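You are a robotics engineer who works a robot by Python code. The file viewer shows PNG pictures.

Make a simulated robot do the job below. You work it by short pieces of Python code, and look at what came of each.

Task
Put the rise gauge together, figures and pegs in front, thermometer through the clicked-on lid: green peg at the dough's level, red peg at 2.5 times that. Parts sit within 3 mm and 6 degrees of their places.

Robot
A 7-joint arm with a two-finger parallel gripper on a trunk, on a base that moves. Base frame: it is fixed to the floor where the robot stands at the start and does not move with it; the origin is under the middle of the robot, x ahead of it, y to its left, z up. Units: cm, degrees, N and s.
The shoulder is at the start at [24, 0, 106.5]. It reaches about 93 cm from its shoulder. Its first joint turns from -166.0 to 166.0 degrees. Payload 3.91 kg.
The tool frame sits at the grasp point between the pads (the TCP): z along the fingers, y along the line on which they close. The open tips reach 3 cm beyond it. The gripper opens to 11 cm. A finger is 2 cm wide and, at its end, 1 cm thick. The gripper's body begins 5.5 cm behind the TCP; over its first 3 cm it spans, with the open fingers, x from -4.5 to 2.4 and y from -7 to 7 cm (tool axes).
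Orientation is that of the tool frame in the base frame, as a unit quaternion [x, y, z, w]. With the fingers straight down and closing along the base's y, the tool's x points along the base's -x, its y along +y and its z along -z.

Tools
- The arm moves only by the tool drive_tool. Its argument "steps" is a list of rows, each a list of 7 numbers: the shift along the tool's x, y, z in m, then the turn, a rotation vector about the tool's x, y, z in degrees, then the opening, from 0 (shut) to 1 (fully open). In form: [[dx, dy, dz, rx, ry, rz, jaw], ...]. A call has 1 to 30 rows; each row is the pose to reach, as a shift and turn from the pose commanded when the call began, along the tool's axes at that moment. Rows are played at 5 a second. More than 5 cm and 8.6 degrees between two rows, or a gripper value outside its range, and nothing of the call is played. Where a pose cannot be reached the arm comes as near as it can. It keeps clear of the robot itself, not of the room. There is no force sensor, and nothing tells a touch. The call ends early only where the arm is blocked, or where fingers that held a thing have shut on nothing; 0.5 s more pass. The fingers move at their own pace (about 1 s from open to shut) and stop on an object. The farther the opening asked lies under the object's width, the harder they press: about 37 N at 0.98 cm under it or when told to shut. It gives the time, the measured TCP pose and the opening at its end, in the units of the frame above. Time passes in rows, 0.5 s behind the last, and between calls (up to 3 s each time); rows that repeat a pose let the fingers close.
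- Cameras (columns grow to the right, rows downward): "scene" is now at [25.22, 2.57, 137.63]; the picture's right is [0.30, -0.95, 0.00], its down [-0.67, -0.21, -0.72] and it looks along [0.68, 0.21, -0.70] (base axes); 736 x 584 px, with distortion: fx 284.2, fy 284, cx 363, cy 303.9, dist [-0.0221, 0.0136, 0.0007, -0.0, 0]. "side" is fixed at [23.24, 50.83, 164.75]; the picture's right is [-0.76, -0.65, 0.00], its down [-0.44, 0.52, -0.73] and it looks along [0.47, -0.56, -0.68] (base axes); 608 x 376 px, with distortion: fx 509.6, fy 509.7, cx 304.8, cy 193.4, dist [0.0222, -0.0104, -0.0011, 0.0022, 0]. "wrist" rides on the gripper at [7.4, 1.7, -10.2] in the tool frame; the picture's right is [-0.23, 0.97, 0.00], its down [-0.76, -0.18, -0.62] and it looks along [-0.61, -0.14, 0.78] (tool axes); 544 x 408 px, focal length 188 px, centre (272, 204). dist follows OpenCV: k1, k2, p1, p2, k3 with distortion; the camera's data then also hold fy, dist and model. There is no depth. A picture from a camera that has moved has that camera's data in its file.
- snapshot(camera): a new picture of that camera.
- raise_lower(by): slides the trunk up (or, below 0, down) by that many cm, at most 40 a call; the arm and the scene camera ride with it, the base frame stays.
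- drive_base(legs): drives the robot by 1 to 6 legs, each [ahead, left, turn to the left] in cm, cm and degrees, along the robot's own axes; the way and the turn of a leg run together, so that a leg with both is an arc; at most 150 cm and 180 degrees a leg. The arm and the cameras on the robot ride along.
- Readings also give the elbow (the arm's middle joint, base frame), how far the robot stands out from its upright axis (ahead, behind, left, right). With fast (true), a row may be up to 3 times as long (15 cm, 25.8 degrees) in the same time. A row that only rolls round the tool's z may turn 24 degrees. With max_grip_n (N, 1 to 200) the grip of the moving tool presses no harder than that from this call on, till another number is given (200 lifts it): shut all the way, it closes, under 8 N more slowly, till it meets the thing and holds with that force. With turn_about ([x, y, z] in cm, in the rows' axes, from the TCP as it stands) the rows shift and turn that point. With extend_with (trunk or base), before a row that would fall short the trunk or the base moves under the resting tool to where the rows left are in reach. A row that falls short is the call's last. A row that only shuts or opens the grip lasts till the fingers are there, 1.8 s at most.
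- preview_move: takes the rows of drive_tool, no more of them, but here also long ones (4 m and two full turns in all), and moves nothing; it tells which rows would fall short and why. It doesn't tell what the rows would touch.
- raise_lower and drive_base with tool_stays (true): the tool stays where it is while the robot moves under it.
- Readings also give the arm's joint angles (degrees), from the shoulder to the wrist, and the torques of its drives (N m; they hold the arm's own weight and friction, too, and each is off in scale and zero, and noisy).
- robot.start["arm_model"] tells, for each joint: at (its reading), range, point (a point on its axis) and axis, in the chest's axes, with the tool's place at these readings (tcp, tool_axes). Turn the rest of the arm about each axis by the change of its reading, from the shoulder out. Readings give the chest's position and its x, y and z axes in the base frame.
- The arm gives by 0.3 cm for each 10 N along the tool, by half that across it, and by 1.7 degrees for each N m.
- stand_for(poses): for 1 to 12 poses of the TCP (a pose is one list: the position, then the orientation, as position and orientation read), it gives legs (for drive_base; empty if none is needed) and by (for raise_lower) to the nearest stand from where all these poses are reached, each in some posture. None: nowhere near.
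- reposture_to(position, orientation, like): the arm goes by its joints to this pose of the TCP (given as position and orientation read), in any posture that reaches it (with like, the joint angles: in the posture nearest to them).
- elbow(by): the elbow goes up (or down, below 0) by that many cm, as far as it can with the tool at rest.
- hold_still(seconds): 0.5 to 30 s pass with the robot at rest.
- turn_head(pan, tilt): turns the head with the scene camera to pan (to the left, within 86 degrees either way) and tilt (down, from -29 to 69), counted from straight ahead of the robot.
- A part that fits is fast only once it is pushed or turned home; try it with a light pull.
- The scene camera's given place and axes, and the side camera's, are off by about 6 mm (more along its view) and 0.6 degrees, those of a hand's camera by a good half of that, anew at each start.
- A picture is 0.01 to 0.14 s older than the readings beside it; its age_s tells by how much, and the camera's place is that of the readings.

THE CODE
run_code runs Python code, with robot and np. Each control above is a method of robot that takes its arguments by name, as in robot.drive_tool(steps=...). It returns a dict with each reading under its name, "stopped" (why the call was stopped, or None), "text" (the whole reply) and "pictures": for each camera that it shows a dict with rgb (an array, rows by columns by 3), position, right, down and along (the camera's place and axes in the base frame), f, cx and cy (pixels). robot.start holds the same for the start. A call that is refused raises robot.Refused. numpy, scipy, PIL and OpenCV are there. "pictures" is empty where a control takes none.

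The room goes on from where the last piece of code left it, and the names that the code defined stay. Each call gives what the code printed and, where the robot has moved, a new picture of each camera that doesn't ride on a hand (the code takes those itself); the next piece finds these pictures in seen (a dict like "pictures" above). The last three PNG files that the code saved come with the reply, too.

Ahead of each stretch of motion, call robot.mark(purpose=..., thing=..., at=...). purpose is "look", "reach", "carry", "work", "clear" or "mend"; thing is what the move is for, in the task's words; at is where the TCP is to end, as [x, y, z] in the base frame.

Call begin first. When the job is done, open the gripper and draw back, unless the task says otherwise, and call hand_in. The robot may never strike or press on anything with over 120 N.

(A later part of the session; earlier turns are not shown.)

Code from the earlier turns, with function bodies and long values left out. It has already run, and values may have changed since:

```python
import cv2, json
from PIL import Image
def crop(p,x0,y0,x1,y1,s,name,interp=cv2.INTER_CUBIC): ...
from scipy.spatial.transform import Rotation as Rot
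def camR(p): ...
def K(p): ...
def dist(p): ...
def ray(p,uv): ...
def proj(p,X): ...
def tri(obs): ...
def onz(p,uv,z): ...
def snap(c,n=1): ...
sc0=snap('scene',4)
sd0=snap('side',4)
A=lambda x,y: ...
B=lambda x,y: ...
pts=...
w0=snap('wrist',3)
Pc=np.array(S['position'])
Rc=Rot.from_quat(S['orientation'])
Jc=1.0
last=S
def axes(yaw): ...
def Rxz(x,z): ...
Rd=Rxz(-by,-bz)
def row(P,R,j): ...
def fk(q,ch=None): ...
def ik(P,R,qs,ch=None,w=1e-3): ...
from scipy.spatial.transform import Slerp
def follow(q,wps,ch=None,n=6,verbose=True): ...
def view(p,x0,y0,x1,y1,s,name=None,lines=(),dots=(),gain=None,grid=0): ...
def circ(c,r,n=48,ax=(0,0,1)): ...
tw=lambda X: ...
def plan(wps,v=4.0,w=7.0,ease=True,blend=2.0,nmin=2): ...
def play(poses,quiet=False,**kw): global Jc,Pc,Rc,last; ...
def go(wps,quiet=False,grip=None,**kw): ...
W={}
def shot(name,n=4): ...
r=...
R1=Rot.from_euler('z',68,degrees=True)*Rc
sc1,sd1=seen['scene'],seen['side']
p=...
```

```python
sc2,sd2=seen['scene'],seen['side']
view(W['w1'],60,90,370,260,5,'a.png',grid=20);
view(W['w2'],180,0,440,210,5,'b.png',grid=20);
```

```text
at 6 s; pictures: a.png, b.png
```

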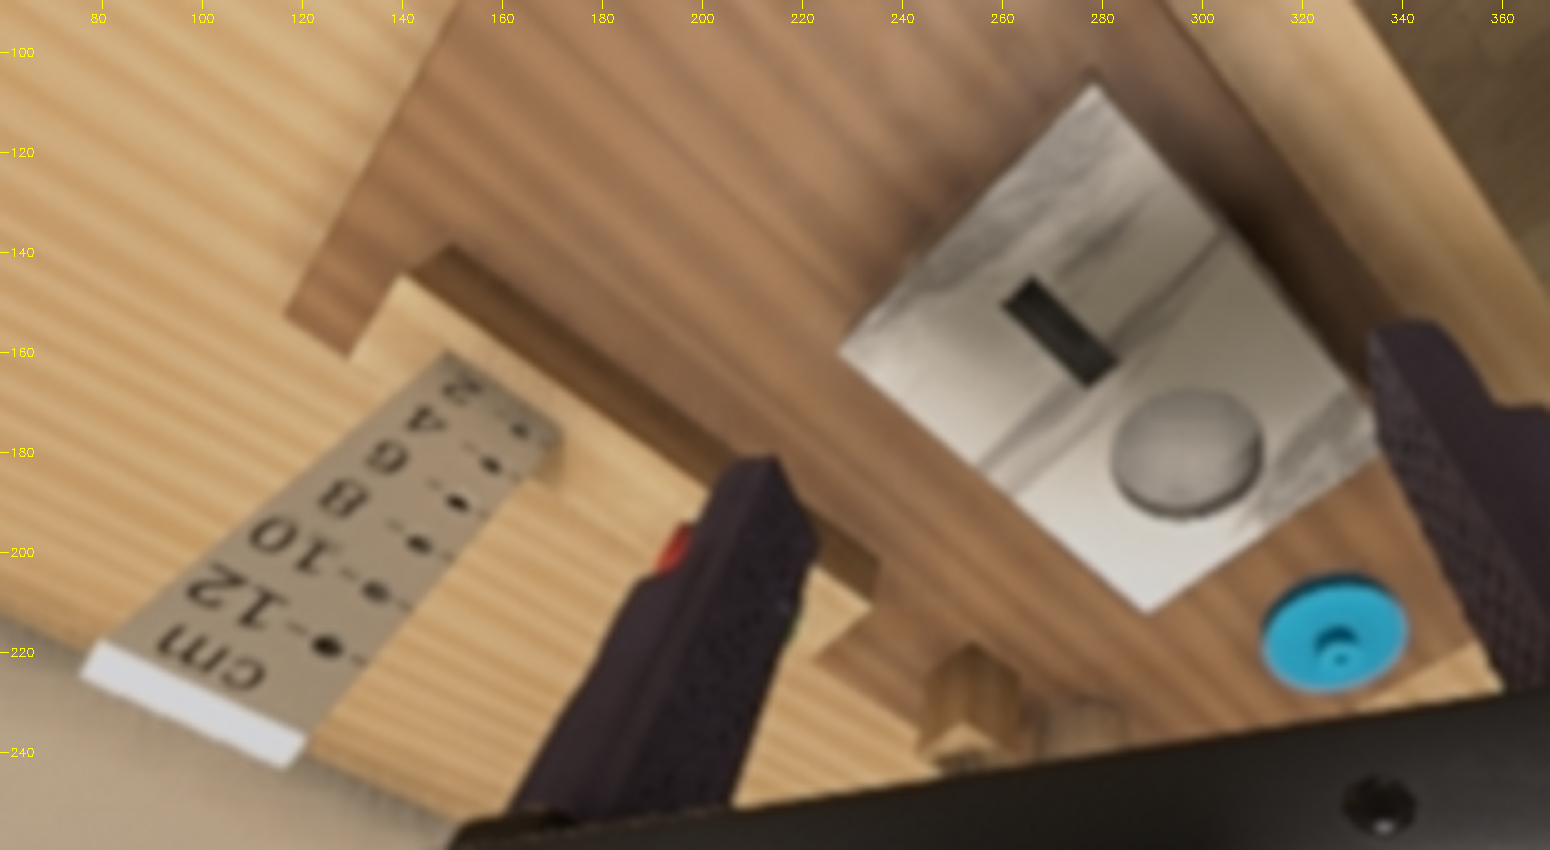

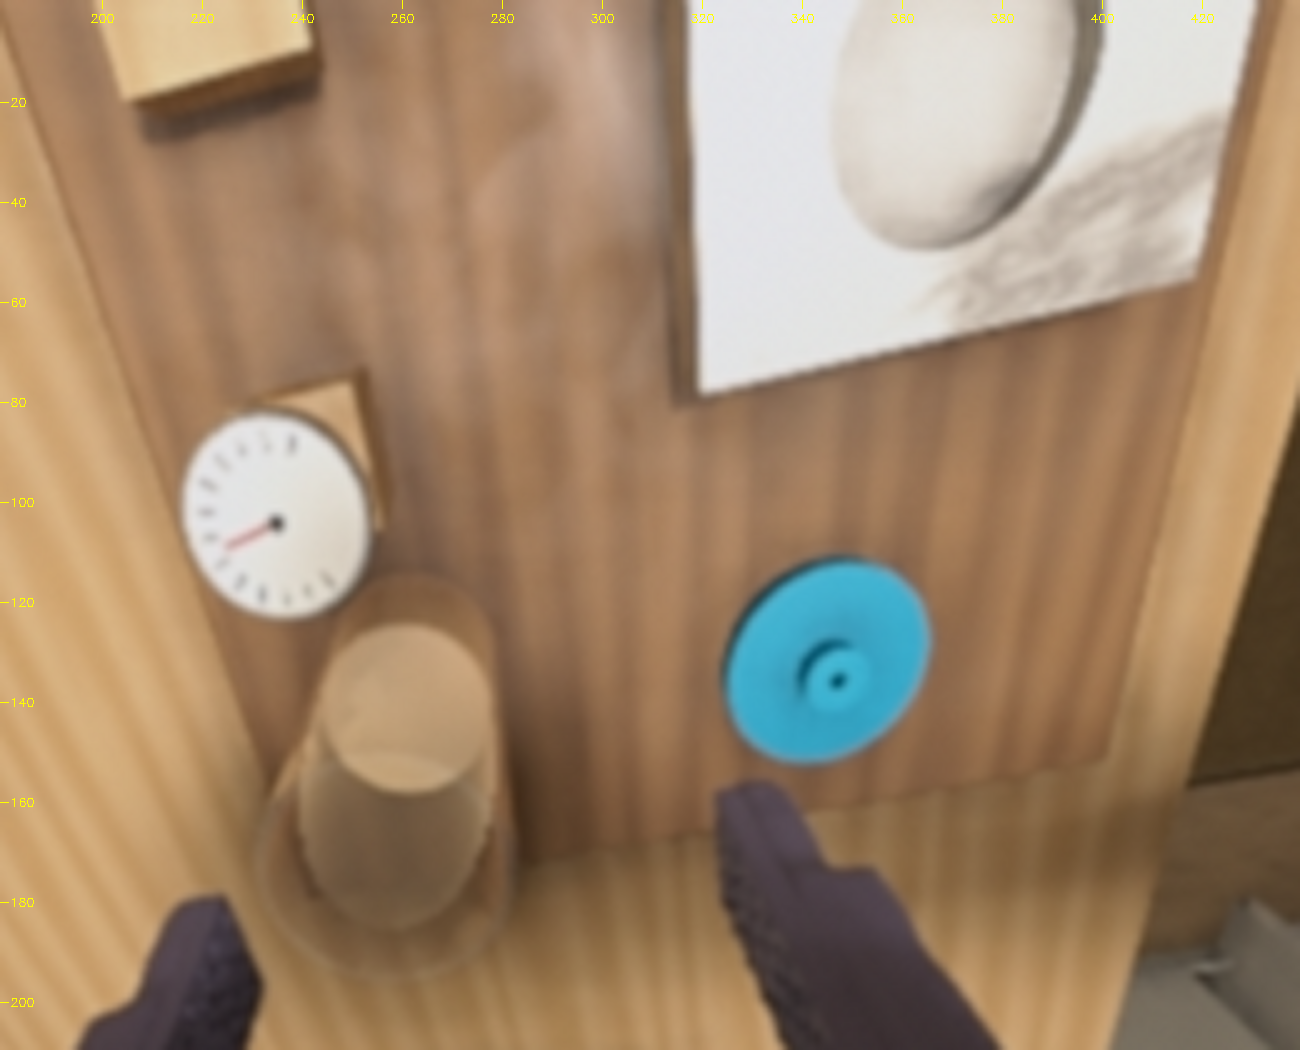

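```python
from scipy.ndimage import map_coordinates, gaussian_filter
Mt=np.array([7.42,1.72,-10.18]); MR=Rot.from_matrix(np.array([[-0.2266,0.974,0],[-0.7618,-0.1772,-0.6231],[-0.6069,-0.1412,0.7821]]).T)
PAR={};PRI={}
def par(n,v,s): PAR[n]=float(v);PRI[n]=(float(v),s)
for c,st,sr in(('wr',.3,.3),('sc',.6,.6),('sd',.6,.6)):
    for i in range(3): par(f'{c}t{i}',0,st*(1.5 if i==2 else 1));par(f'{c}r{i}',0,sr)
V={'sc0':sc0,'sd0':sd0}
def v3(P,n): return np.array([P[n+'0'],P[n+'1'],P[n+'2']])
def rv(v): return cv2.Rodrigues(np.radians(np.array(v,float)))[0]
def addw(k,st=.05,sr=.06):
    p=W[k];V[k]=p
    Rt=Rot.from_matrix(camR(p))*MR.inv();Rav=Rot.concatenate([Rt,p['Rm']]).mean()
    p['R0']=Rav.as_matrix();p['P0']=(p['position']-Rav.apply(Mt)+p['Pm'])/2
    for i in range(3): par(f'{k}_t{i}',0,st);par(f'{k}_r{i}',0,sr)
MRm=MR.as_matrix()
def tool(P,k): p=V[k];return p['P0']+v3(P,k+'_t'),rv(v3(P,k+'_r'))@p['R0']
def campose(P,k):
    p=V[k]
    if k[0]=='w':
        t,R=tool(P,k);return t+R@(Mt+MRm@v3(P,'wrt')),R@MRm@rv(v3(P,'wrr'))
    c=k[:2];R=camR(p);return p['position']+R@v3(P,c+'t'),R@rv(v3(P,c+'r'))
def cam(k):
    t,R=campose(PAR,k);p=dict(V[k]);p.update(position=t,right=R[:,0],down=R[:,1],along=R[:,2]);return p
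def pj(p,tR,X):
    Xc=(np.atleast_2d(X)-tR[0])@tR[1];x=Xc[:,0]/Xc[:,2];y=Xc[:,1]/Xc[:,2]
    if 'dist' in p:
        k1,k2,p1,p2,k3=p['dist'];r2=x*x+y*y;g=1+k1*r2+k2*r2*r2
        x,y=x*g+2*p1*x*y+p2*(r2+2*x*x),y*g+p1*(r2+2*y*y)+2*p2*x*y
    return np.stack([p['f']*x+p['cx'],p.get('fy',p['f'])*y+p['cy']],1)
def box(n,x,y,z,yw,dx,dy):
    for s,v,sg in zip(('x','y','z','a','dx','dy'),(x,y,z,yw,dx,dy),(3,3,3,5,2,2)): par(n+s,v,sg)
def loc(P,n,L):
    a=np.radians(P[n+'a']);c,s=np.cos(a),np.sin(a);return np.array([P[n+'x'],P[n+'y'],P[n+'z']])+np.array(L,float)@np.array([[c,s,0],[-s,c,0],[0,0,1]])
def cor(n,sx,sy,dz=0): return lambda P:loc(P,n,[sx*P[n+'dx']/2,sy*P[n+'dy']/2,dz])
box('base',72.3,14.6,91.4,10.2,10.8,15.1);box('rack',88.3,8,91.6,10.2,4,18.2);box('post',89.5,3.1,105,10.2,1.4,4);box('board',77,14,88.8,10.2,30,44)
for n,v,s in[('slotu',0,.3),('slotv',-3,1),('slotdx',1.5,1),('slotdy',4.1,1),('wellu',0,.3),('wellv',3.3,1),('wellr',2.7,1),('holev',1,1),('h12',-2.2,1),
 ('lidx',71.4,3),('lidy',30.3,3),('lidz',90.1,3),('lidkz',91.1,3),('lidr',2.9,1),('lidkr',.9,1),('thx',85.6,3),('thy',23.9,3),('thz',99.1,3),('thr',1.7,1),
 ('jarx',83.7,3),('jary',29.8,3),('jarz',102.6,3),('jarr',2.5,1),('doz',93.5,3),('dor',2.3,1),('gx',87.2,3),('gy',14.5,3),('rx',88,3),('ry',10.5,3),('pegz',94,3),('pegr',.7,.5)]: par(n,v,s)
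slotc=lambda sx,sy:(lambda P:loc(P,'base',[P['slotu']+sx*P['slotdx']/2,P['slotv']+sy*P['slotdy']/2,0]))
hole=lambda h,n='post':(lambda P:loc(P,n,[-P['postdx']/2,P['holev'],P['h12']+h-12]))
pt=lambda a,b,c:(lambda P:np.array([P[a],P[b],P[c]]))
wellc=lambda P:loc(P,'base',[P['wellu'],P['wellv'],0])
F={'base FL':cor('base',-1,1),'base FR':cor('base',-1,-1),'base BL':cor('base',1,1),'base BR':cor('base',1,-1),'lidhole':pt('lidx','lidy','lidkz'),'green top':pt('gx','gy','pegz'),'red top':pt('rx','ry','pegz'),'therm':pt('thx','thy','thz'),'dough':pt('jarx','jary','doz'),'jartop':pt('jarx','jary','jarz'),
'slot':slotc(0,0),'well':wellc,'boardBL':cor('board',1,1),'boardBR':cor('board',1,-1),'boardFL':cor('board',-1,1),'boardFR':cor('board',-1,-1),'post TFL':cor('post',-1,1),'post TFR':cor('post',-1,-1),'post TBL':cor('post',1,1),'post TBR':cor('post',1,-1),'rack FL':cor('rack',-1,1),'rack FR':cor('rack',-1,-1),'rack BL':cor('rack',1,1),
'slot FR':slotc(-1,-1),'slot BR':slotc(1,-1),'slot FL':slotc(-1,1),'slot BL':slotc(1,1)}
for h in range(2,14,2):F[f'h{h}']=hole(h)
OBS={}
def ob(k,n,uv,s=.4,f=None): OBS[(k,n)]=('p',f or F[n],np.array(uv,float),s)
for n,(a,b) in pts.items():
    s=2 if n=='jartop' else .5
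    ob('sc0',n,A(*a),s);ob('sd0',n,B(*b),s)
U=lambda x0,y0,s:(lambda x,y:(x0+(x+.5)/s-.5,y0+(y+.5)/s-.5))
for n,uv in {'boardBR':(1113,387),'boardFL':(49,723)}.items(): ob('sc0',n,A(*uv),.5)
for n,uv in {'boardFR':(1046,407),'rack BL':(400,428),'post TBL':(541,90),'post TBR':(595,47)}.items(): ob('sd0',n,B(*uv),.5)
u=U(60,90,5)
for n,uv in {'base FR':(1094,82),'base BR':(837,351),'base BL':(1147,614),'lidhole':(1341,658),'h12':(327,645),'h10':(376,592),'h8':(419,544),'h6':(457,502),'h4':(491,465),'h2':(520,430),'post TFR':(101,640),'post TBR':(78,675),'post TFL':(307,738),'post TBL':(286,770),'rack FR':(402,274),'rack FL':(872,607),'boardBR':(283,317),'slot FR':(1032,275),'slot BR':(1001,304),'slot FL':(1119,361),'slot BL':(1089,388)}.items(): ob('w1',n,u(*uv))
u=U(180,0,5)
for n,uv in {'base BL':(699,396),'base FL':(1195,277),'lidhole':(838,680),'therm':(276,523),'rack FL':(313,49),'rack BL':(125,102),'boardFL':(1105,758),'dough':(407,710)}.items(): ob('w2',n,u(*uv))
def resid(P,keys=None,split=False):
    cp={};out={}
    for key,o in OBS.items():
        if keys is not None and key not in keys: continue
        k=key[0]
        if o[0]=='c': out[key]=np.atleast_1d(o[1](P));continue
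        if k not in cp: cp[k]=campose(P,k)
        d=pj(V[k],cp[k],o[1](P))-o[2]
        out[key]=(d/o[3]).ravel() if o[0]=='p' else (d*o[4]).sum(1)/o[3]
    return out if split else np.concatenate(list(out.values()))
SIG={}
def solve(free=None,show=2.5):
    names=list(PAR) if free is None else list(free)
    m=np.array([PRI[n][0] for n in names]);sg=np.array([PRI[n][1] for n in names])
    class Rec(dict):
        def __getitem__(s,k): s.u.add(k);return dict.__getitem__(s,k)
    dep={n:set() for n in names}
    for key in OBS:
        r=Rec(PAR);r.u=set();resid(r,{key})
        for n in r.u:
            if n in dep: dep[n].add(key)
    for it in range(7):
        r0=resid(PAR,split=True);off={};i=0
        for key,r in r0.items(): off[key]=slice(i,i+len(r));i+=len(r)
        rr=np.concatenate(list(r0.values()));J=np.zeros((i,len(names)))
        for j,n in enumerate(names):
            if not dep[n]: continue
            P=dict(PAR);P[n]+=1e-4
            for key,r in resid(P,dep[n],True).items(): J[off[key],j]=(r-r0[key])/1e-4
        wgt=1/np.sqrt(1+(rr/1.5)**2);x=np.array([PAR[n] for n in names])
        H=(J*wgt[:,None]).T@J+np.diag(1/sg**2);dx=-np.linalg.solve(H,J.T@(wgt*rr)+(x-m)/sg**2)
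        for n,v in zip(names,x+dx): PAR[n]=float(v)
        if np.abs(dx).max()<1e-3:break
    SIG.update(zip(names,np.sqrt(np.diag(np.linalg.inv(H)))))
    r0=resid(PAR,split=True);print('rms',np.sqrt(np.mean(np.concatenate(list(r0.values()))**2)).round(2),{k:round(float(np.sqrt(np.mean(r**2))),1) for k,r in r0.items() if np.sqrt(np.mean(r**2))>show})
def rep(*pre): print('; '.join(f'{n} {PAR[n]:.2f}±{SIG.get(n,0):.2f}' for n in PAR if n.startswith(pre)))
for k in W: addw(k)
solve(show=1.5);rep('')
```

```text
rms 0.53 {}
wrt0 -0.07±0.21; wrr0 0.12±0.18; wrt1 0.15±0.23; wrr1 0.01±0.19; wrt2 -0.32±0.29; wrr2 -0.08±0.20; sct0 -0.43±0.31; scr0 -0.14±0.26; sct1 0.15±0.35; scr1 0.34±0.26; sct2 0.98±0.33; scr2 0.09±0.20; sdt0 0.04±0.37; sdr0 -0.22±0.23; sdt1 0.43±0.42; sdr1 0.13±0.24; sdt2 -0.88±0.38; sdr2 -0.14±0.22; basex 72.18±0.20; basey 14.89±0.19; basez 90.71±0.33; basea 8.70±0.26; basedx 11.08±0.07; basedy 15.04±0.09; rackx 88.35±0.27; racky 8.21±0.25; rackz 90.77±0.34; racka 8.47±0.33; rackdx 4.04±0.06; rackdy 18.06±0.11; postx 89.11±0.28; posty 3.24±0.26; postz 104.42±0.32; posta 8.08±0.79; postdx 1.42±0.06; postdy 4.04±0.04; boardx 78.11±0.25; boardy 15.79±0.21; boardz 87.54±0.36; boarda 8.61±0.25; boarddx 27.91±0.22; boarddy 42.00±0.24; slotu -0.01±0.04; slotv -3.03±0.04; slotdx 1.33±0.06; slotdy 3.91±0.07; wellu -0.04±0.09; wellv 3.24±0.09; wellr 2.70±1.00; holev 1.05±0.03; h12 -2.27±0.05; lidx 71.60±0.19; lidy 30.51±0.17; lidz 90.10±3.00; lidkz 89.98±0.35; lidr 2.90±1.00; lidkr 0.90±1.00; thx 85.88±0.23; thy 24.10±0.21; thz 98.11±0.34; thr 1.70±1.00; jarx 84.19±0.23; jary 29.98±0.21; jarz 101.35±0.47; jarr 2.50±1.00; doz 92.24±0.35; dor 2.30±1.00; gx 87.34±0.31; gy 14.62±0.25; rx 87.88±0.32; ry 10.71±0.26; pegz 93.11±0.37; pegr 0.70±0.50; w0_t0 0.00±0.05; w0_r0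 0.00±0.06; w0_t1 0.00±0.05; w0_r1 0.00±0.06; w0_t2 0.00±0.05; w0_r2 0.00±0.06; w1_t0 0.01±0.05; w1_r0 -0.01±0.06; w1_t1 -0.00±0.05; w1_r1 0.00±0.06; w1_t2 -0.00±0.05; w1_r2 0.00±0.06; w2_t0 -0.01±0.05; w2_r0 0.00±0.06; w2_t1 -0.00±0.05; w2_r1 0.00±0.06; w2_t2 0.01±0.05; w2_r2 -0.00±0.06
at 6 s; pictures: none, as the robot has not moved
```

```python
def tl(k,X):
    t,R=tool(PAR,k);return t+np.array(X,float)@R.T
def fing(k,o=None):
    o=(o or V[k]['r']['opening'])/2
    return [(tl(k,[[1,y,-3],[1,y,3],[-1,y,3],[-1,y,-3]]),(0,255,0)) for y in(-o,o)]+[(tl(k,[[1,y,3],[1,y+np.sign(y),3],[1,y+np.sign(y),1]]),(0,255,0)) for y in(-o,o)]
view(cam('w1'),100,140,470,320,4,'a.png',gain=.5,grid=20,lines=fing('w1'));
view(cam('w2'),160,145,400,270,6,'b.png',gain=.5,grid=20,lines=fing('w2'));
view(sc1,360,170,480,290,8,'c.png',gain=.7,grid=20);
```

```text
at 6 s; pictures: a.png, b.png, c.png
```

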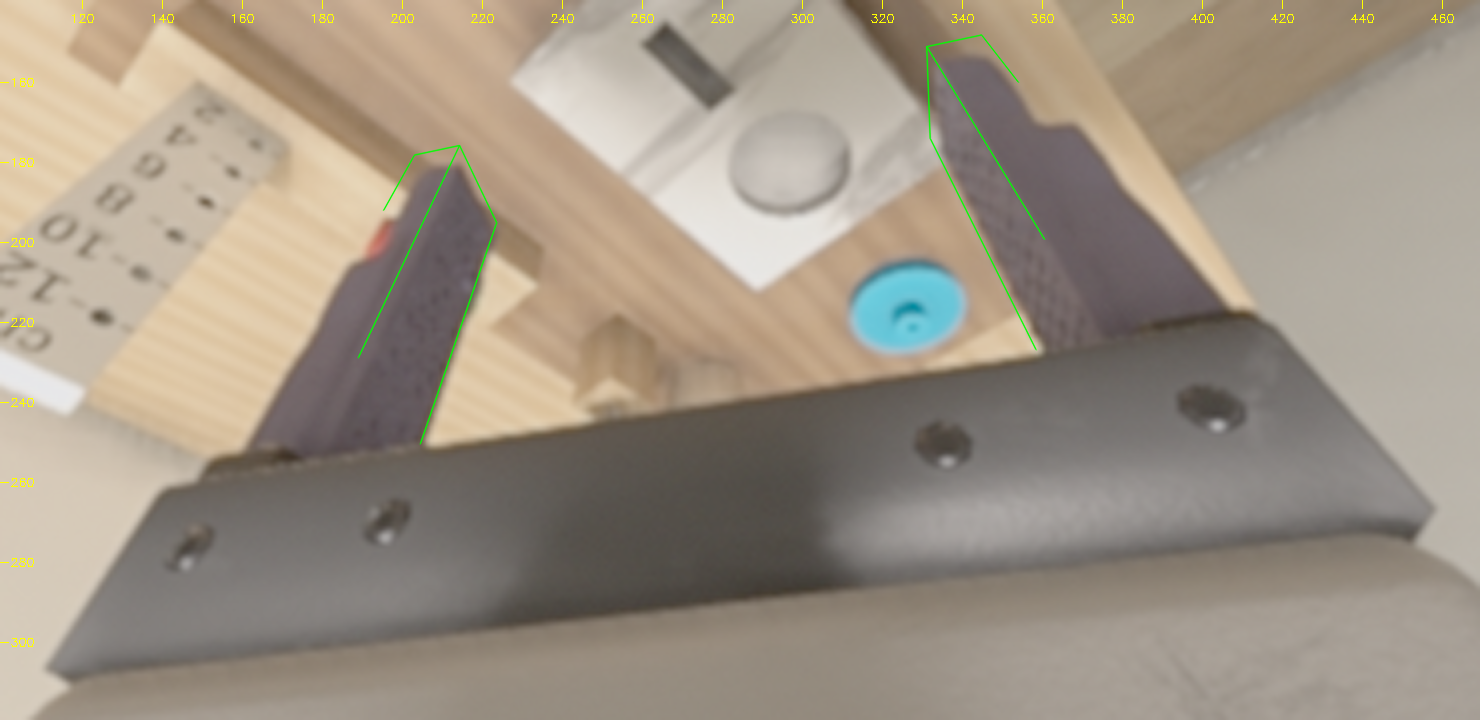

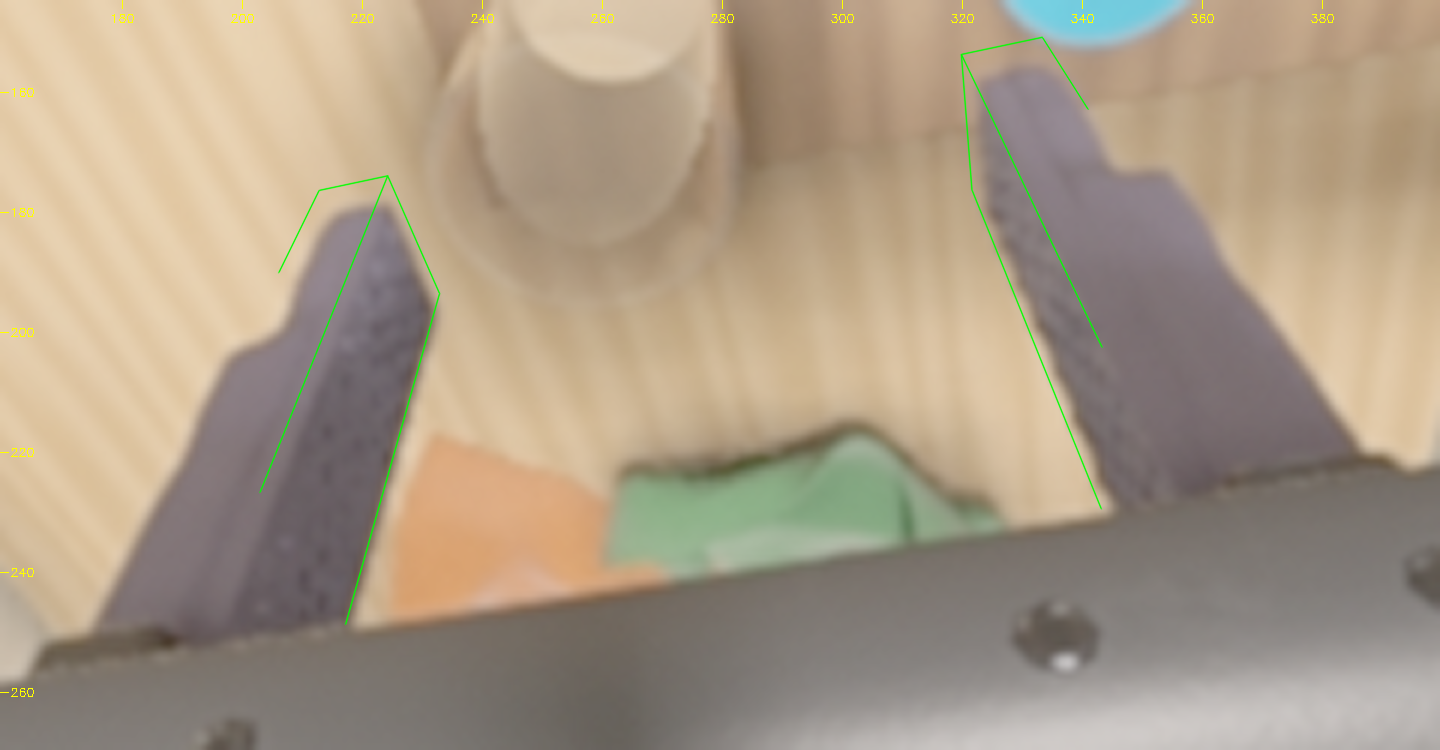

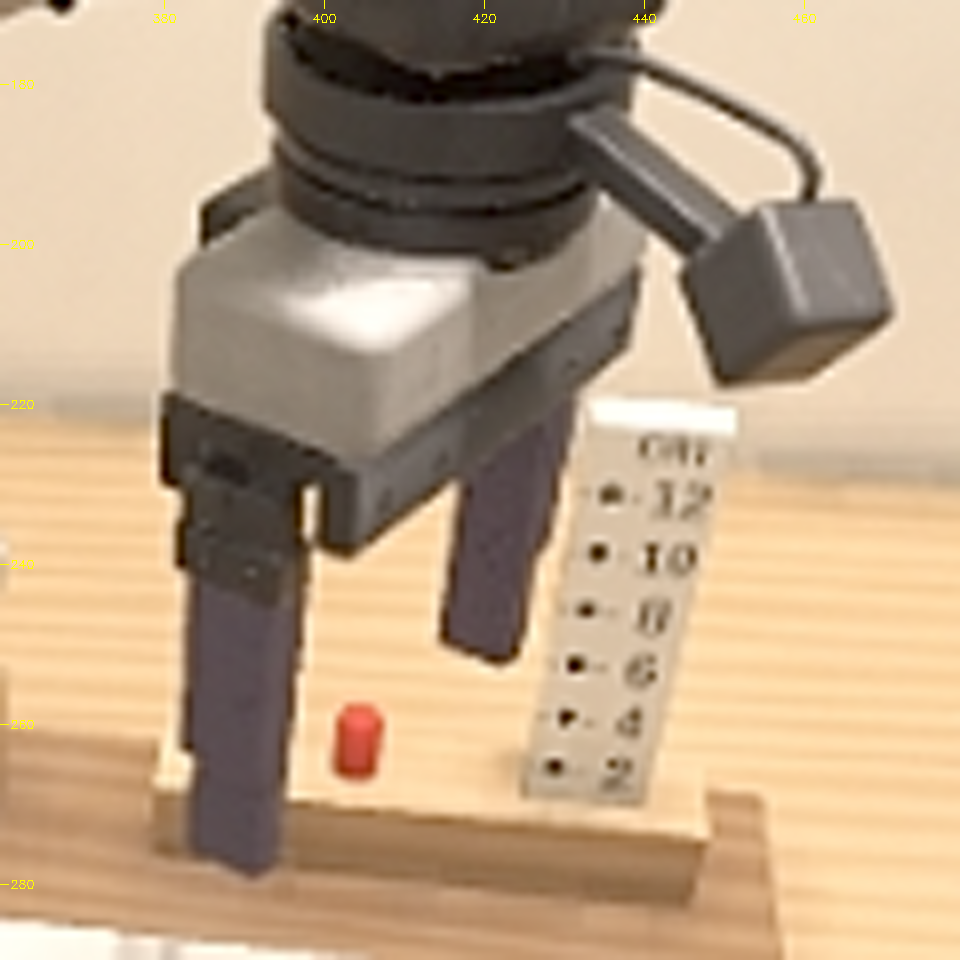

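```python
par('fw',.95,.07);par('ftip',3,.05);par('fgap',0,.03);par('bodx',2.4,.07);par('scrz',-6.3,1);par('scry1',2.5,2);par('scry2',4.5,2);par('corz',-7.5,1);par('cory',5.5,2)
def TP(k,f):
    def g(P):
        t,R=tool(P,k);return t+np.array(f(P),float)@R.T
    return g
def fc(k,sx,sy):
    o=V[k]['r']['opening']/2;return TP(k,lambda P:[sx*P['fw'],sy*(o+P['fgap']),P['ftip']])
for k,u,L in[('w1',U(100,140,4),[(461,165),(495,233),(933,60),(937,140)]),('w2',U(160,145,6),[(388,205),(436,310),(979,80),(988,205)]),('w0',U(130,130,4),[(305,210),(342,280),(860,92),(860,182)])]:
    for (sx,sy),uv in zip([(1,-1),(-1,-1),(1,1),(-1,1)],L): ob(k,f'f{sx}{sy}',u(*uv),.7,fc(k,sx,sy))
u=U(100,140,4)
for i,(uv,n,sy,z) in enumerate([((191,547),'scry2',-1,'scrz'),((387,522),'scry1',-1,'scrz'),((944,444),'scry1',1,'scrz'),((1211,408),'scry2',1,'scrz'),((46,667),'cory',-1,'corz'),((1437,507),'cory',1,'corz')]):
    ob('w1',f'scr{i}',u(*uv),.7,TP('w1',lambda P,n=n,sy=sy,z=z:[P['bodx'],sy*P[n],P[z]]))
solve(show=1.2);rep('wr','f','bod','scr','cor','base','jar','do')
V['sc1']=sc1;V['sc2']=sc2;V['sd2']=sd2
print(sc1['position'],sc2['position'],sc2['along'],sc0['along'])
def rect(n,dz=0): return np.array([cor(n,*s,dz)(PAR) for s in[(1,1),(1,-1),(-1,-1),(-1,1),(1,1)]])
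G=(0,255,0);RD=(255,0,0);BL=(0,0,255)
def model():
    P=PAR
    return [(rect(n),G) for n in('base','rack','post','board')]+[(np.array([slotc(*s)(P) for s in[(1,1),(1,-1),(-1,-1),(-1,1),(1,1)]]),RD),(circ(wellc(P),P['wellr']),RD),(circ(F['dough'](P),P['dor']),BL),(circ(F['jartop'](P),P['jarr']),BL),(circ(F['therm'](P),P['thr']),RD)]
view(cam('w0'),400,150,544,320,6,'a.png',grid=20);
view(cam('w2'),180,0,440,210,5,'b.png',grid=20,lines=model());
i1=view(cam('sc1'),370,220,440,290,8,lines=fing('w1'));i2=view(cam('sd2'),75,180,145,250,8,lines=fing('w2'));Image.fromarray(np.hstack([i1,i2])).save('c.png')
```

```text
rms 0.59 {('w1', 'f11'): 1.3, ('w1', 'f-11'): 2.0, ('w1', 'scr4'): 1.2}
wrt0 -0.19±0.03; wrr0 0.04±0.17; wrt1 -0.17±0.06; wrr1 0.03±0.12; wrt2 -0.12±0.10; wrr2 -0.01±0.09; scr0 -0.20±0.26; scr1 0.35±0.24; scr2 0.16±0.15; basex 72.23±0.06; basey 14.79±0.07; basez 90.32±0.13; basea 8.63±0.19; basedx 11.10±0.06; basedy 15.08±0.06; jarx 84.28±0.08; jary 29.89±0.10; jarz 101.00±0.38; jarr 2.50±1.00; doz 91.86±0.18; dor 2.30±1.00; fw 0.92±0.02; ftip 2.99±0.05; fgap 0.02±0.03; bodx 2.31±0.06; scrz -6.30±0.09; scry1 2.48±0.04; scry2 4.50±0.06; corz -7.30±0.09; cory 5.37±0.08
[ 25.21   2.56 137.67] [ 25.21   2.56 137.67] [ 0.68  0.21 -0.7 ] [ 0.68  0.21 -0.7 ]
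at 6 s; pictures: a.png, b.png, c.png
```

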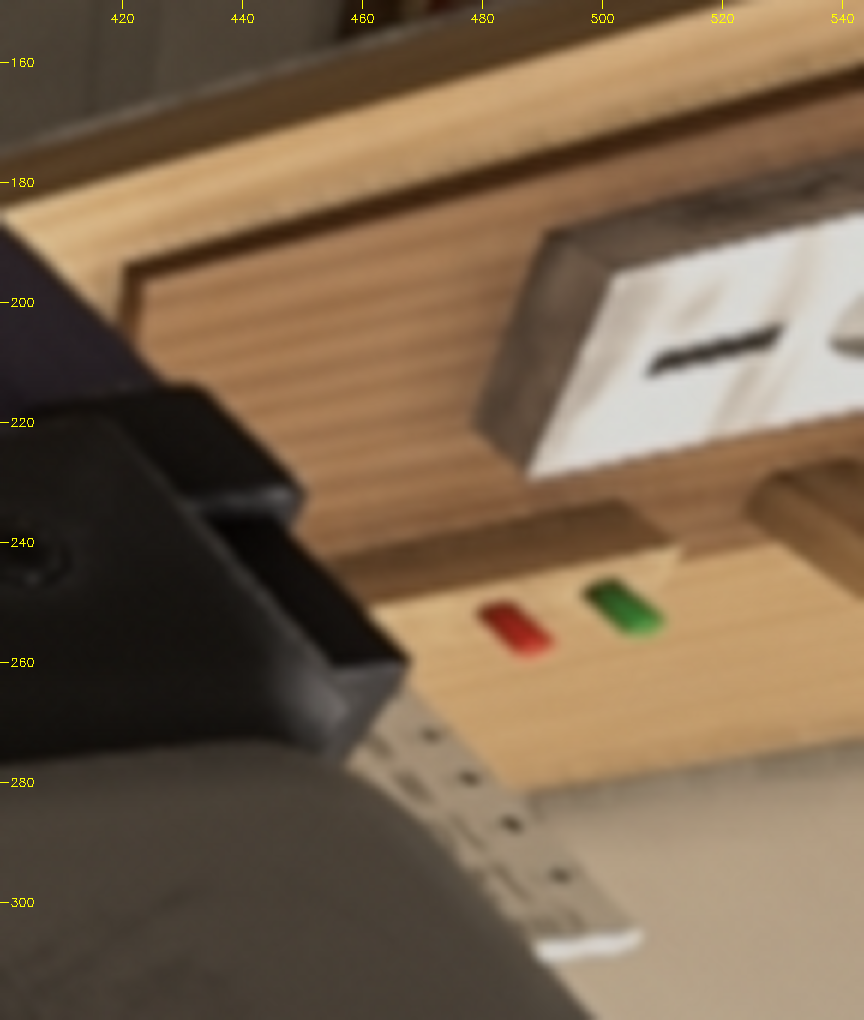

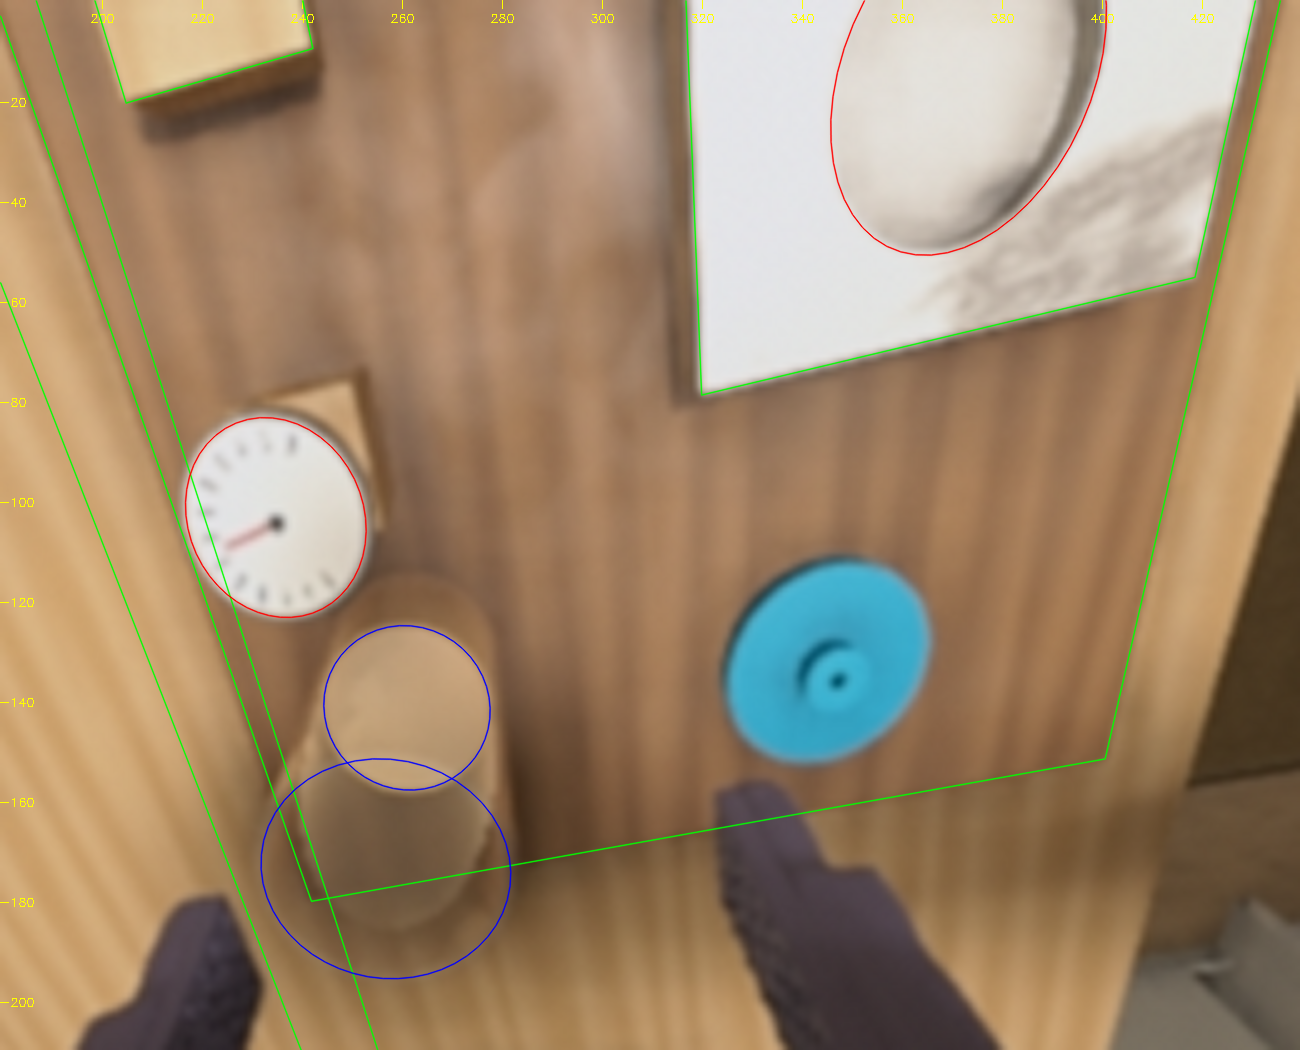

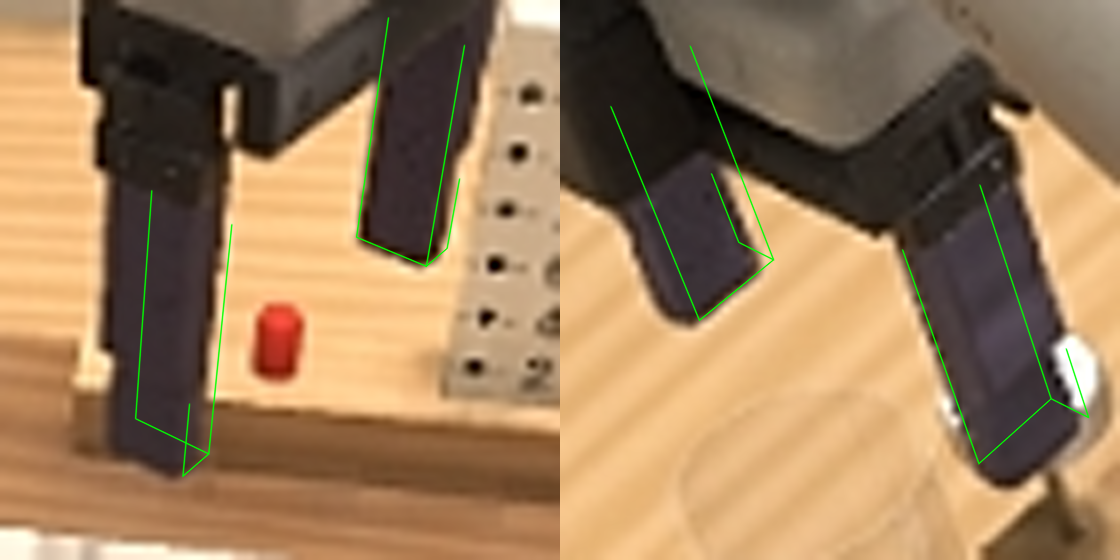

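```python
u=U(400,150,6)
for n,uv in {'base FR':(613,272),'base BR':(526,481),'boardFR':(143,282),'h12':(560,875),'h10':(512,824),'h8':(470,778),'h6':(431,735),'rack FL':(683,546),'slot':(716,351)}.items(): ob('w0',n,u(*uv),.6)
def edge(k,name,f,half=2.0,s=.6,ch=None,pol=0,mask=None,thr=3.,sm=0.):
    """f(P)->N x 3 curve; finds subpixel edges along normals. pol: sign of gradient along the left normal"""
    p=V[k];uv=pj(p,campose(PAR,k),f(PAR));tg=np.gradient(uv,axis=0);tg/=np.linalg.norm(tg,axis=1)[:,None];nr=np.stack([tg[:,1],-tg[:,0]],1)
    ts=np.arange(-half-.5,half+.501,.1);im=p['rgb'].astype(float)
    im=im if ch is None else (im@np.array(ch,float))[...,None]
    Q=uv[:,None]+nr[:,None]*ts[None,:,None]
    pr=np.mean([np.stack([map_coordinates(im[...,c],[Q[...,1]+o*tg[:,None,1],Q[...,0]+o*tg[:,None,0]],order=3,mode='nearest') for c in range(im.shape[2])],-1) for o in(-.6,0,.6)],0)
    g=pr[:,10:]-pr[:,:-10];tt=ts[5:-5]
    g=np.linalg.norm(g,axis=2)/np.sqrt(im.shape[2]) if pol==0 else pol*g.mean(2)
    i=g.argmax(1);ok=(i>0)&(i<len(tt)-1)&(g.max(1)>thr)&(uv[:,0]>3)&(uv[:,1]>3)&(uv[:,0]<im.shape[1]-4)&(uv[:,1]<im.shape[0]-4)
    if mask is not None: ok&=mask(uv)
    e=(uv+nr*tt[i][:,None])[ok];idx=np.where(ok)[0]
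    if len(idx): OBS[(k,name)]=('e',lambda P:f(P)[idx],e,s,nr[ok])
    else: OBS.pop((k,name),None)
    return len(idx)
def seg(f0,f1,n=10,a=.12,b=.88):
    t=np.linspace(a,b,n)[:,None];return lambda P:f0(P)*(1-t)+f1(P)*t
def arc(fc_,rn,a0=0,a1=360,n=24):
    t=np.radians(np.linspace(a0,a1,n,endpoint=(a1-a0)<360));D=np.stack([np.cos(t),np.sin(t),0*t],1);return lambda P:fc_(P)+P[rn]*D
def show(k,x0,y0,x1,y1,s,name=None,lines=(),edges=True,**kw):
    im=view(cam(k),x0,y0,x1,y1,s,None,lines=lines,**kw)
    if edges:
      for (kk,n),o in OBS.items():
        if kk==k and o[0]!='c':
            for uv in np.atleast_2d(o[2]): cv2.circle(im,tuple(np.round(((uv-[x0,y0]+.5)*s-.5)*16).astype(int).tolist()),28,(255,0,255),-1,cv2.LINE_AA,4)
    if name: Image.fromarray(im).save(name)
    return im
def sheet(ims,name):
    h=max(i.shape[0] for i in ims);Image.fromarray(np.hstack([np.pad(i,((0,h-i.shape[0]),(0,4),(0,0))) for i in ims])).save(name)
for it in range(2):
    for k in('w1','w2','sc0','sd0'):
        for a_,b_ in(('FL','FR'),('FR','BR'),('BR','BL'),('BL','FL')): edge(k,'e base'+a_,seg(F['base '+a_],F['base '+b_],8),half=1.5)
        edge(k,'e well',arc(wellc,'wellr'),half=1.2)
    for k in('w2','sc0','sd0'):
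        edge(k,'e dough',arc(F['dough'],'dor'),half=1.5,ch=[0,0,1]);edge(k,'e th',arc(F['therm'],'thr',n=16),half=1.2,ch=[0,0,1])
    for k in('w2','sd0'): edge(k,'e jar',arc(F['jartop'],'jarr'),half=1.5,thr=2,s=1)
    solve(show=1.2)
rep('wr','base','well','jar','do','slot','th','board')
for k in W: print(k,tool(PAR,k)[0]-W[k]['Pc'],(Rot.from_matrix(tool(PAR,k)[1])*W[k]['Rc'].inv()).as_rotvec(degrees=True))
sheet([show('w2',210,75,300,205,6,lines=model()),show('sd0',80,210,170,310,7,lines=model())],'a.png')
sheet([show('w1',220,100,340,220,6,lines=model()),show('sd0',170,215,290,320,6,lines=model())],'b.png')
```

```text
rms 0.51 {('sd0', 'base BL'): 1.4, ('w1', 'f11'): 1.4, ('w1', 'f-11'): 2.1, ('w1', 'scr4'): 1.3}
rms 0.48 {('sd0', 'base BL'): 1.4, ('w1', 'f11'): 1.4, ('w1', 'f-11'): 2.1, ('w1', 'scr4'): 1.3}
wrt0 -0.19±0.02; wrr0 0.27±0.11; wrt1 -0.11±0.05; wrr1 0.03±0.09; wrt2 -0.12±0.10; wrr2 -0.13±0.07; basex 72.25±0.05; basey 14.70±0.06; basez 90.38±0.12; basea 8.68±0.14; basedx 11.12±0.04; basedy 15.09±0.04; boardx 78.19±0.08; boardy 15.60±0.07; boardz 87.19±0.14; boarda 8.65±0.13; boarddx 27.90±0.13; boarddy 42.03±0.12; slotu -0.02±0.03; slotv -3.02±0.03; slotdx 1.33±0.06; slotdy 3.91±0.07; wellu 0.00±0.02; wellv 3.20±0.02; wellr 2.66±0.01; thx 86.00±0.06; thy 23.98±0.07; thz 97.66±0.13; thr 1.74±0.01; jarx 84.27±0.06; jary 29.85±0.08; jarz 100.84±0.12; jarr 2.46±0.02; doz 91.85±0.13; dor 2.35±0.02
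w0 [-0.03  0.06 -0.03] [-0.09  0.03  0.06]
w1 [-0.18  0.16 -0.14] [-0.15 -0.14 -0.06]
w2 [-0.14  0.11 -0.04] [-0.05  0.03 -0.1 ]
at 6 s; pictures: a.png, b.png
```

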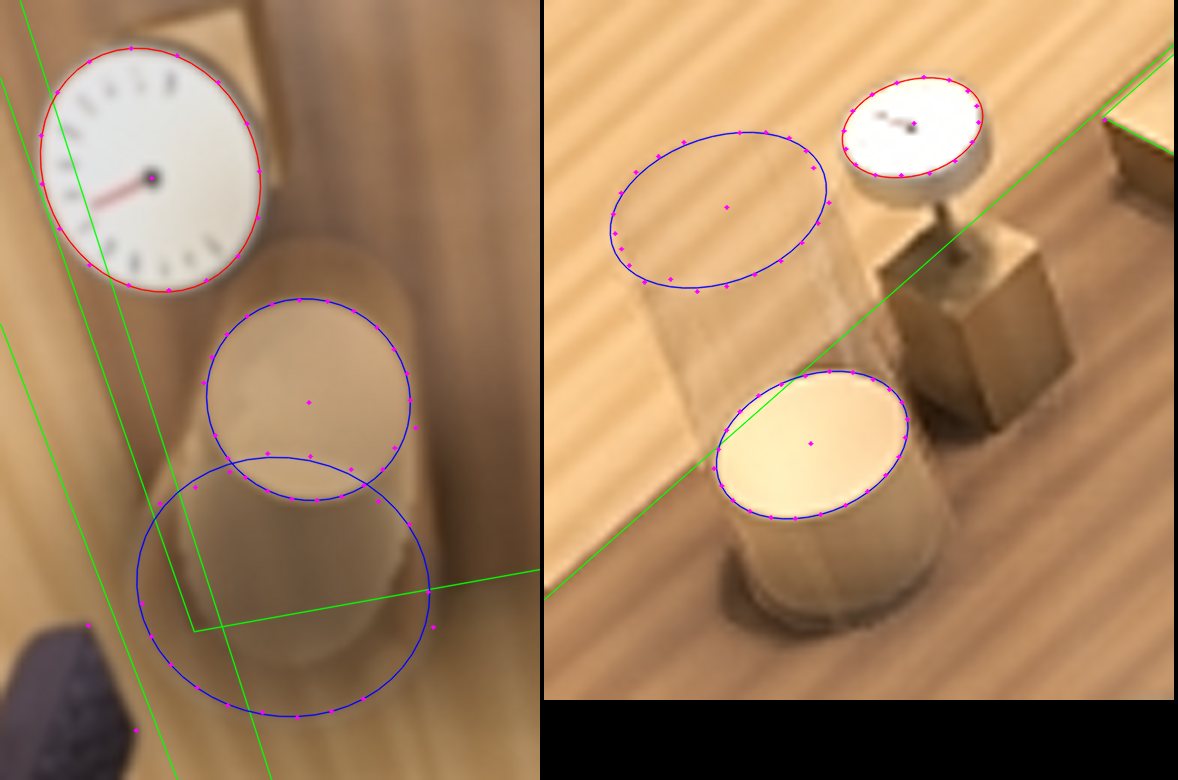

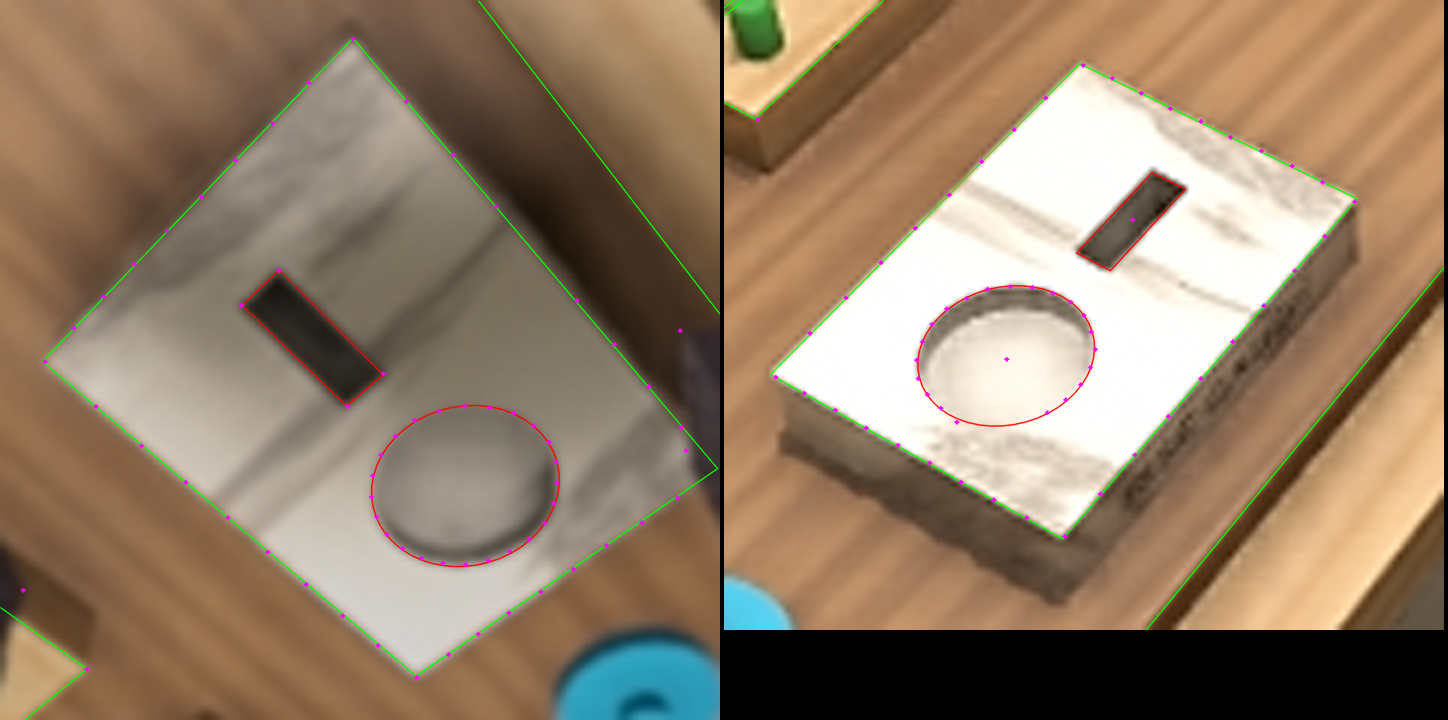

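```python
Pc=Pc+np.array([-.13,.11,-.06]);Rc=Rot.from_rotvec([-.07,0,-.04],degrees=True)*Rc
bx,by,bz=axes(np.radians(8.66));Rd=Rxz(-by,-bz)
J=np.array([PAR['jarx'],PAR['jary'],0]);Z=lambda P,z:np.array([P[0],P[1],z])
robot.mark(purpose='reach',thing='jar with the dough',at=Z(J,99.5).tolist())
ps=plan([(Z(J,105.3),Rd,.68),(Z(J,99.5),Rd,.66)],v=2.0,blend=1.2)
play(ps+[(Z(J,99.5),Rd,0.)],max_grip_n=20)
p=shot('w3');addw('w3');show('w3',160,60,400,270,4,'a.png',lines=model());
```

```text
t 9.2 cmd [84.27 29.85 99.5 ] err [ 0.05 -0.02 -0.02] rot [0.   0.   0.26] open 5.17 stop None
   q [-50.8, 100.8, 86.4, 48.1, 84.2, 99.9, 83.0] tau [-0.37, 21.12, -6.59, 0.49, -0.08, 0.01, 0.04] chest [13.92, -0.07, 106.61]
at 9 s; pictures: scene, side, a.png
```

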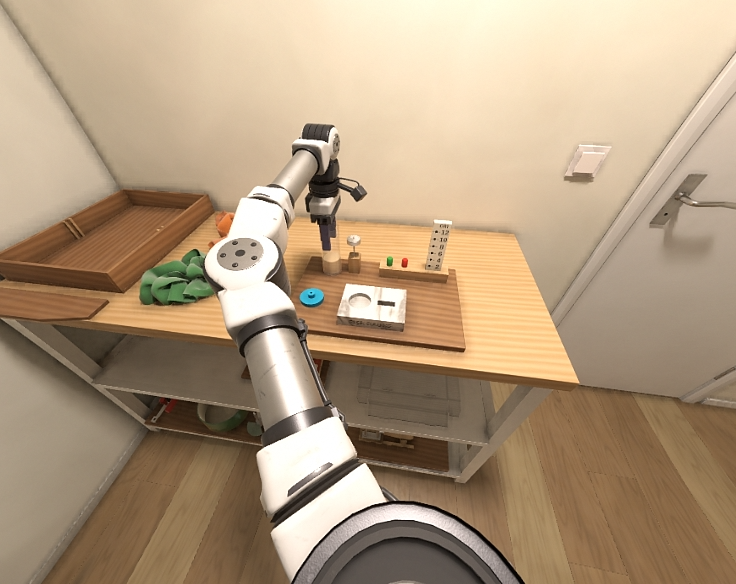

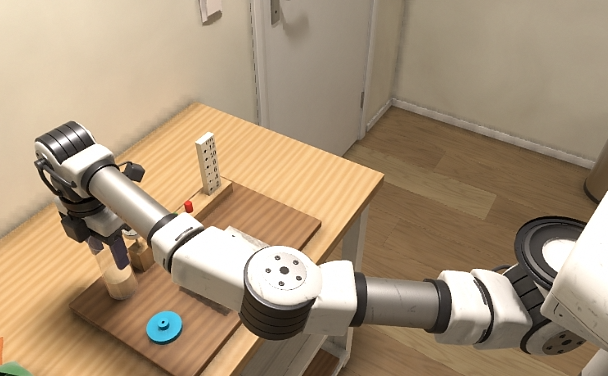

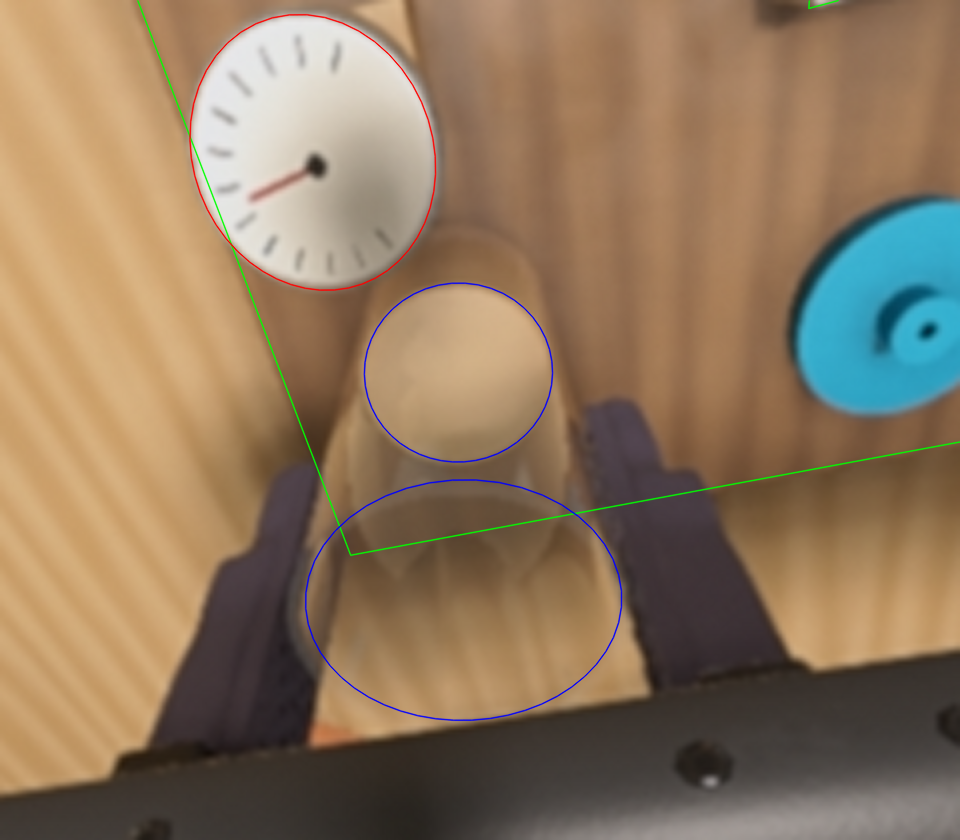

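```python
edge('w3','e th',arc(F['therm'],'thr',n=16),half=1.5,ch=[0,0,1]);u=U(160,60,4);ob('w3','lidhole',u(927,330));ob('w3','therm',u(316,165))
edge('w3','e baseBL',seg(F['base BL'],F['base FL'],8));edge('w3','e baseBR',seg(F['base BR'],F['base BL'],8,.5,.95))
solve(show=1.6);rep('wr','base')
Wc=wellc(PAR);print(Wc)
robot.mark(purpose='carry',thing='jar with the dough',at=Z(Wc,101.7).tolist())
go([(Z(J,103.5),Rd,0,2),([78,26.5,105],Rd,0),(Z(Wc,104.8),Rd,0),(Z(Wc,103.4),Rd,0,1.5)],v=2.6,blend=1.5)
p=shot('w4');addw('w4');show('w4',160,20,400,270,4,'a.png',lines=model());
```

```text
rms 0.48 {('w1', 'f-11'): 2.1}
wrt0 -0.20±0.02; wrr0 0.28±0.10; wrt1 -0.11±0.04; wrr1 0.05±0.08; wrt2 -0.12±0.10; wrr2 -0.13±0.07; basex 72.23±0.04; basey 14.70±0.05; basez 90.41±0.11; basea 8.70±0.13; basedx 11.10±0.03; basedy 15.08±0.04
[71.76 17.86 90.41]
t 12.0 cmd [ 71.76  17.86 103.4 ] err [0.1  0.03 0.01] rot [0.   0.   0.26] open 5.17 stop None
   q [-69.9, 104.4, 77.7, 94.9, 74.2, 100.7, 53.1] tau [-0.16, 15.17, -9.27, -0.9, -0.12, -0.01, 0.04] chest [13.93, -0.06, 106.61]
at 12 s; pictures: scene, side, a.png
```

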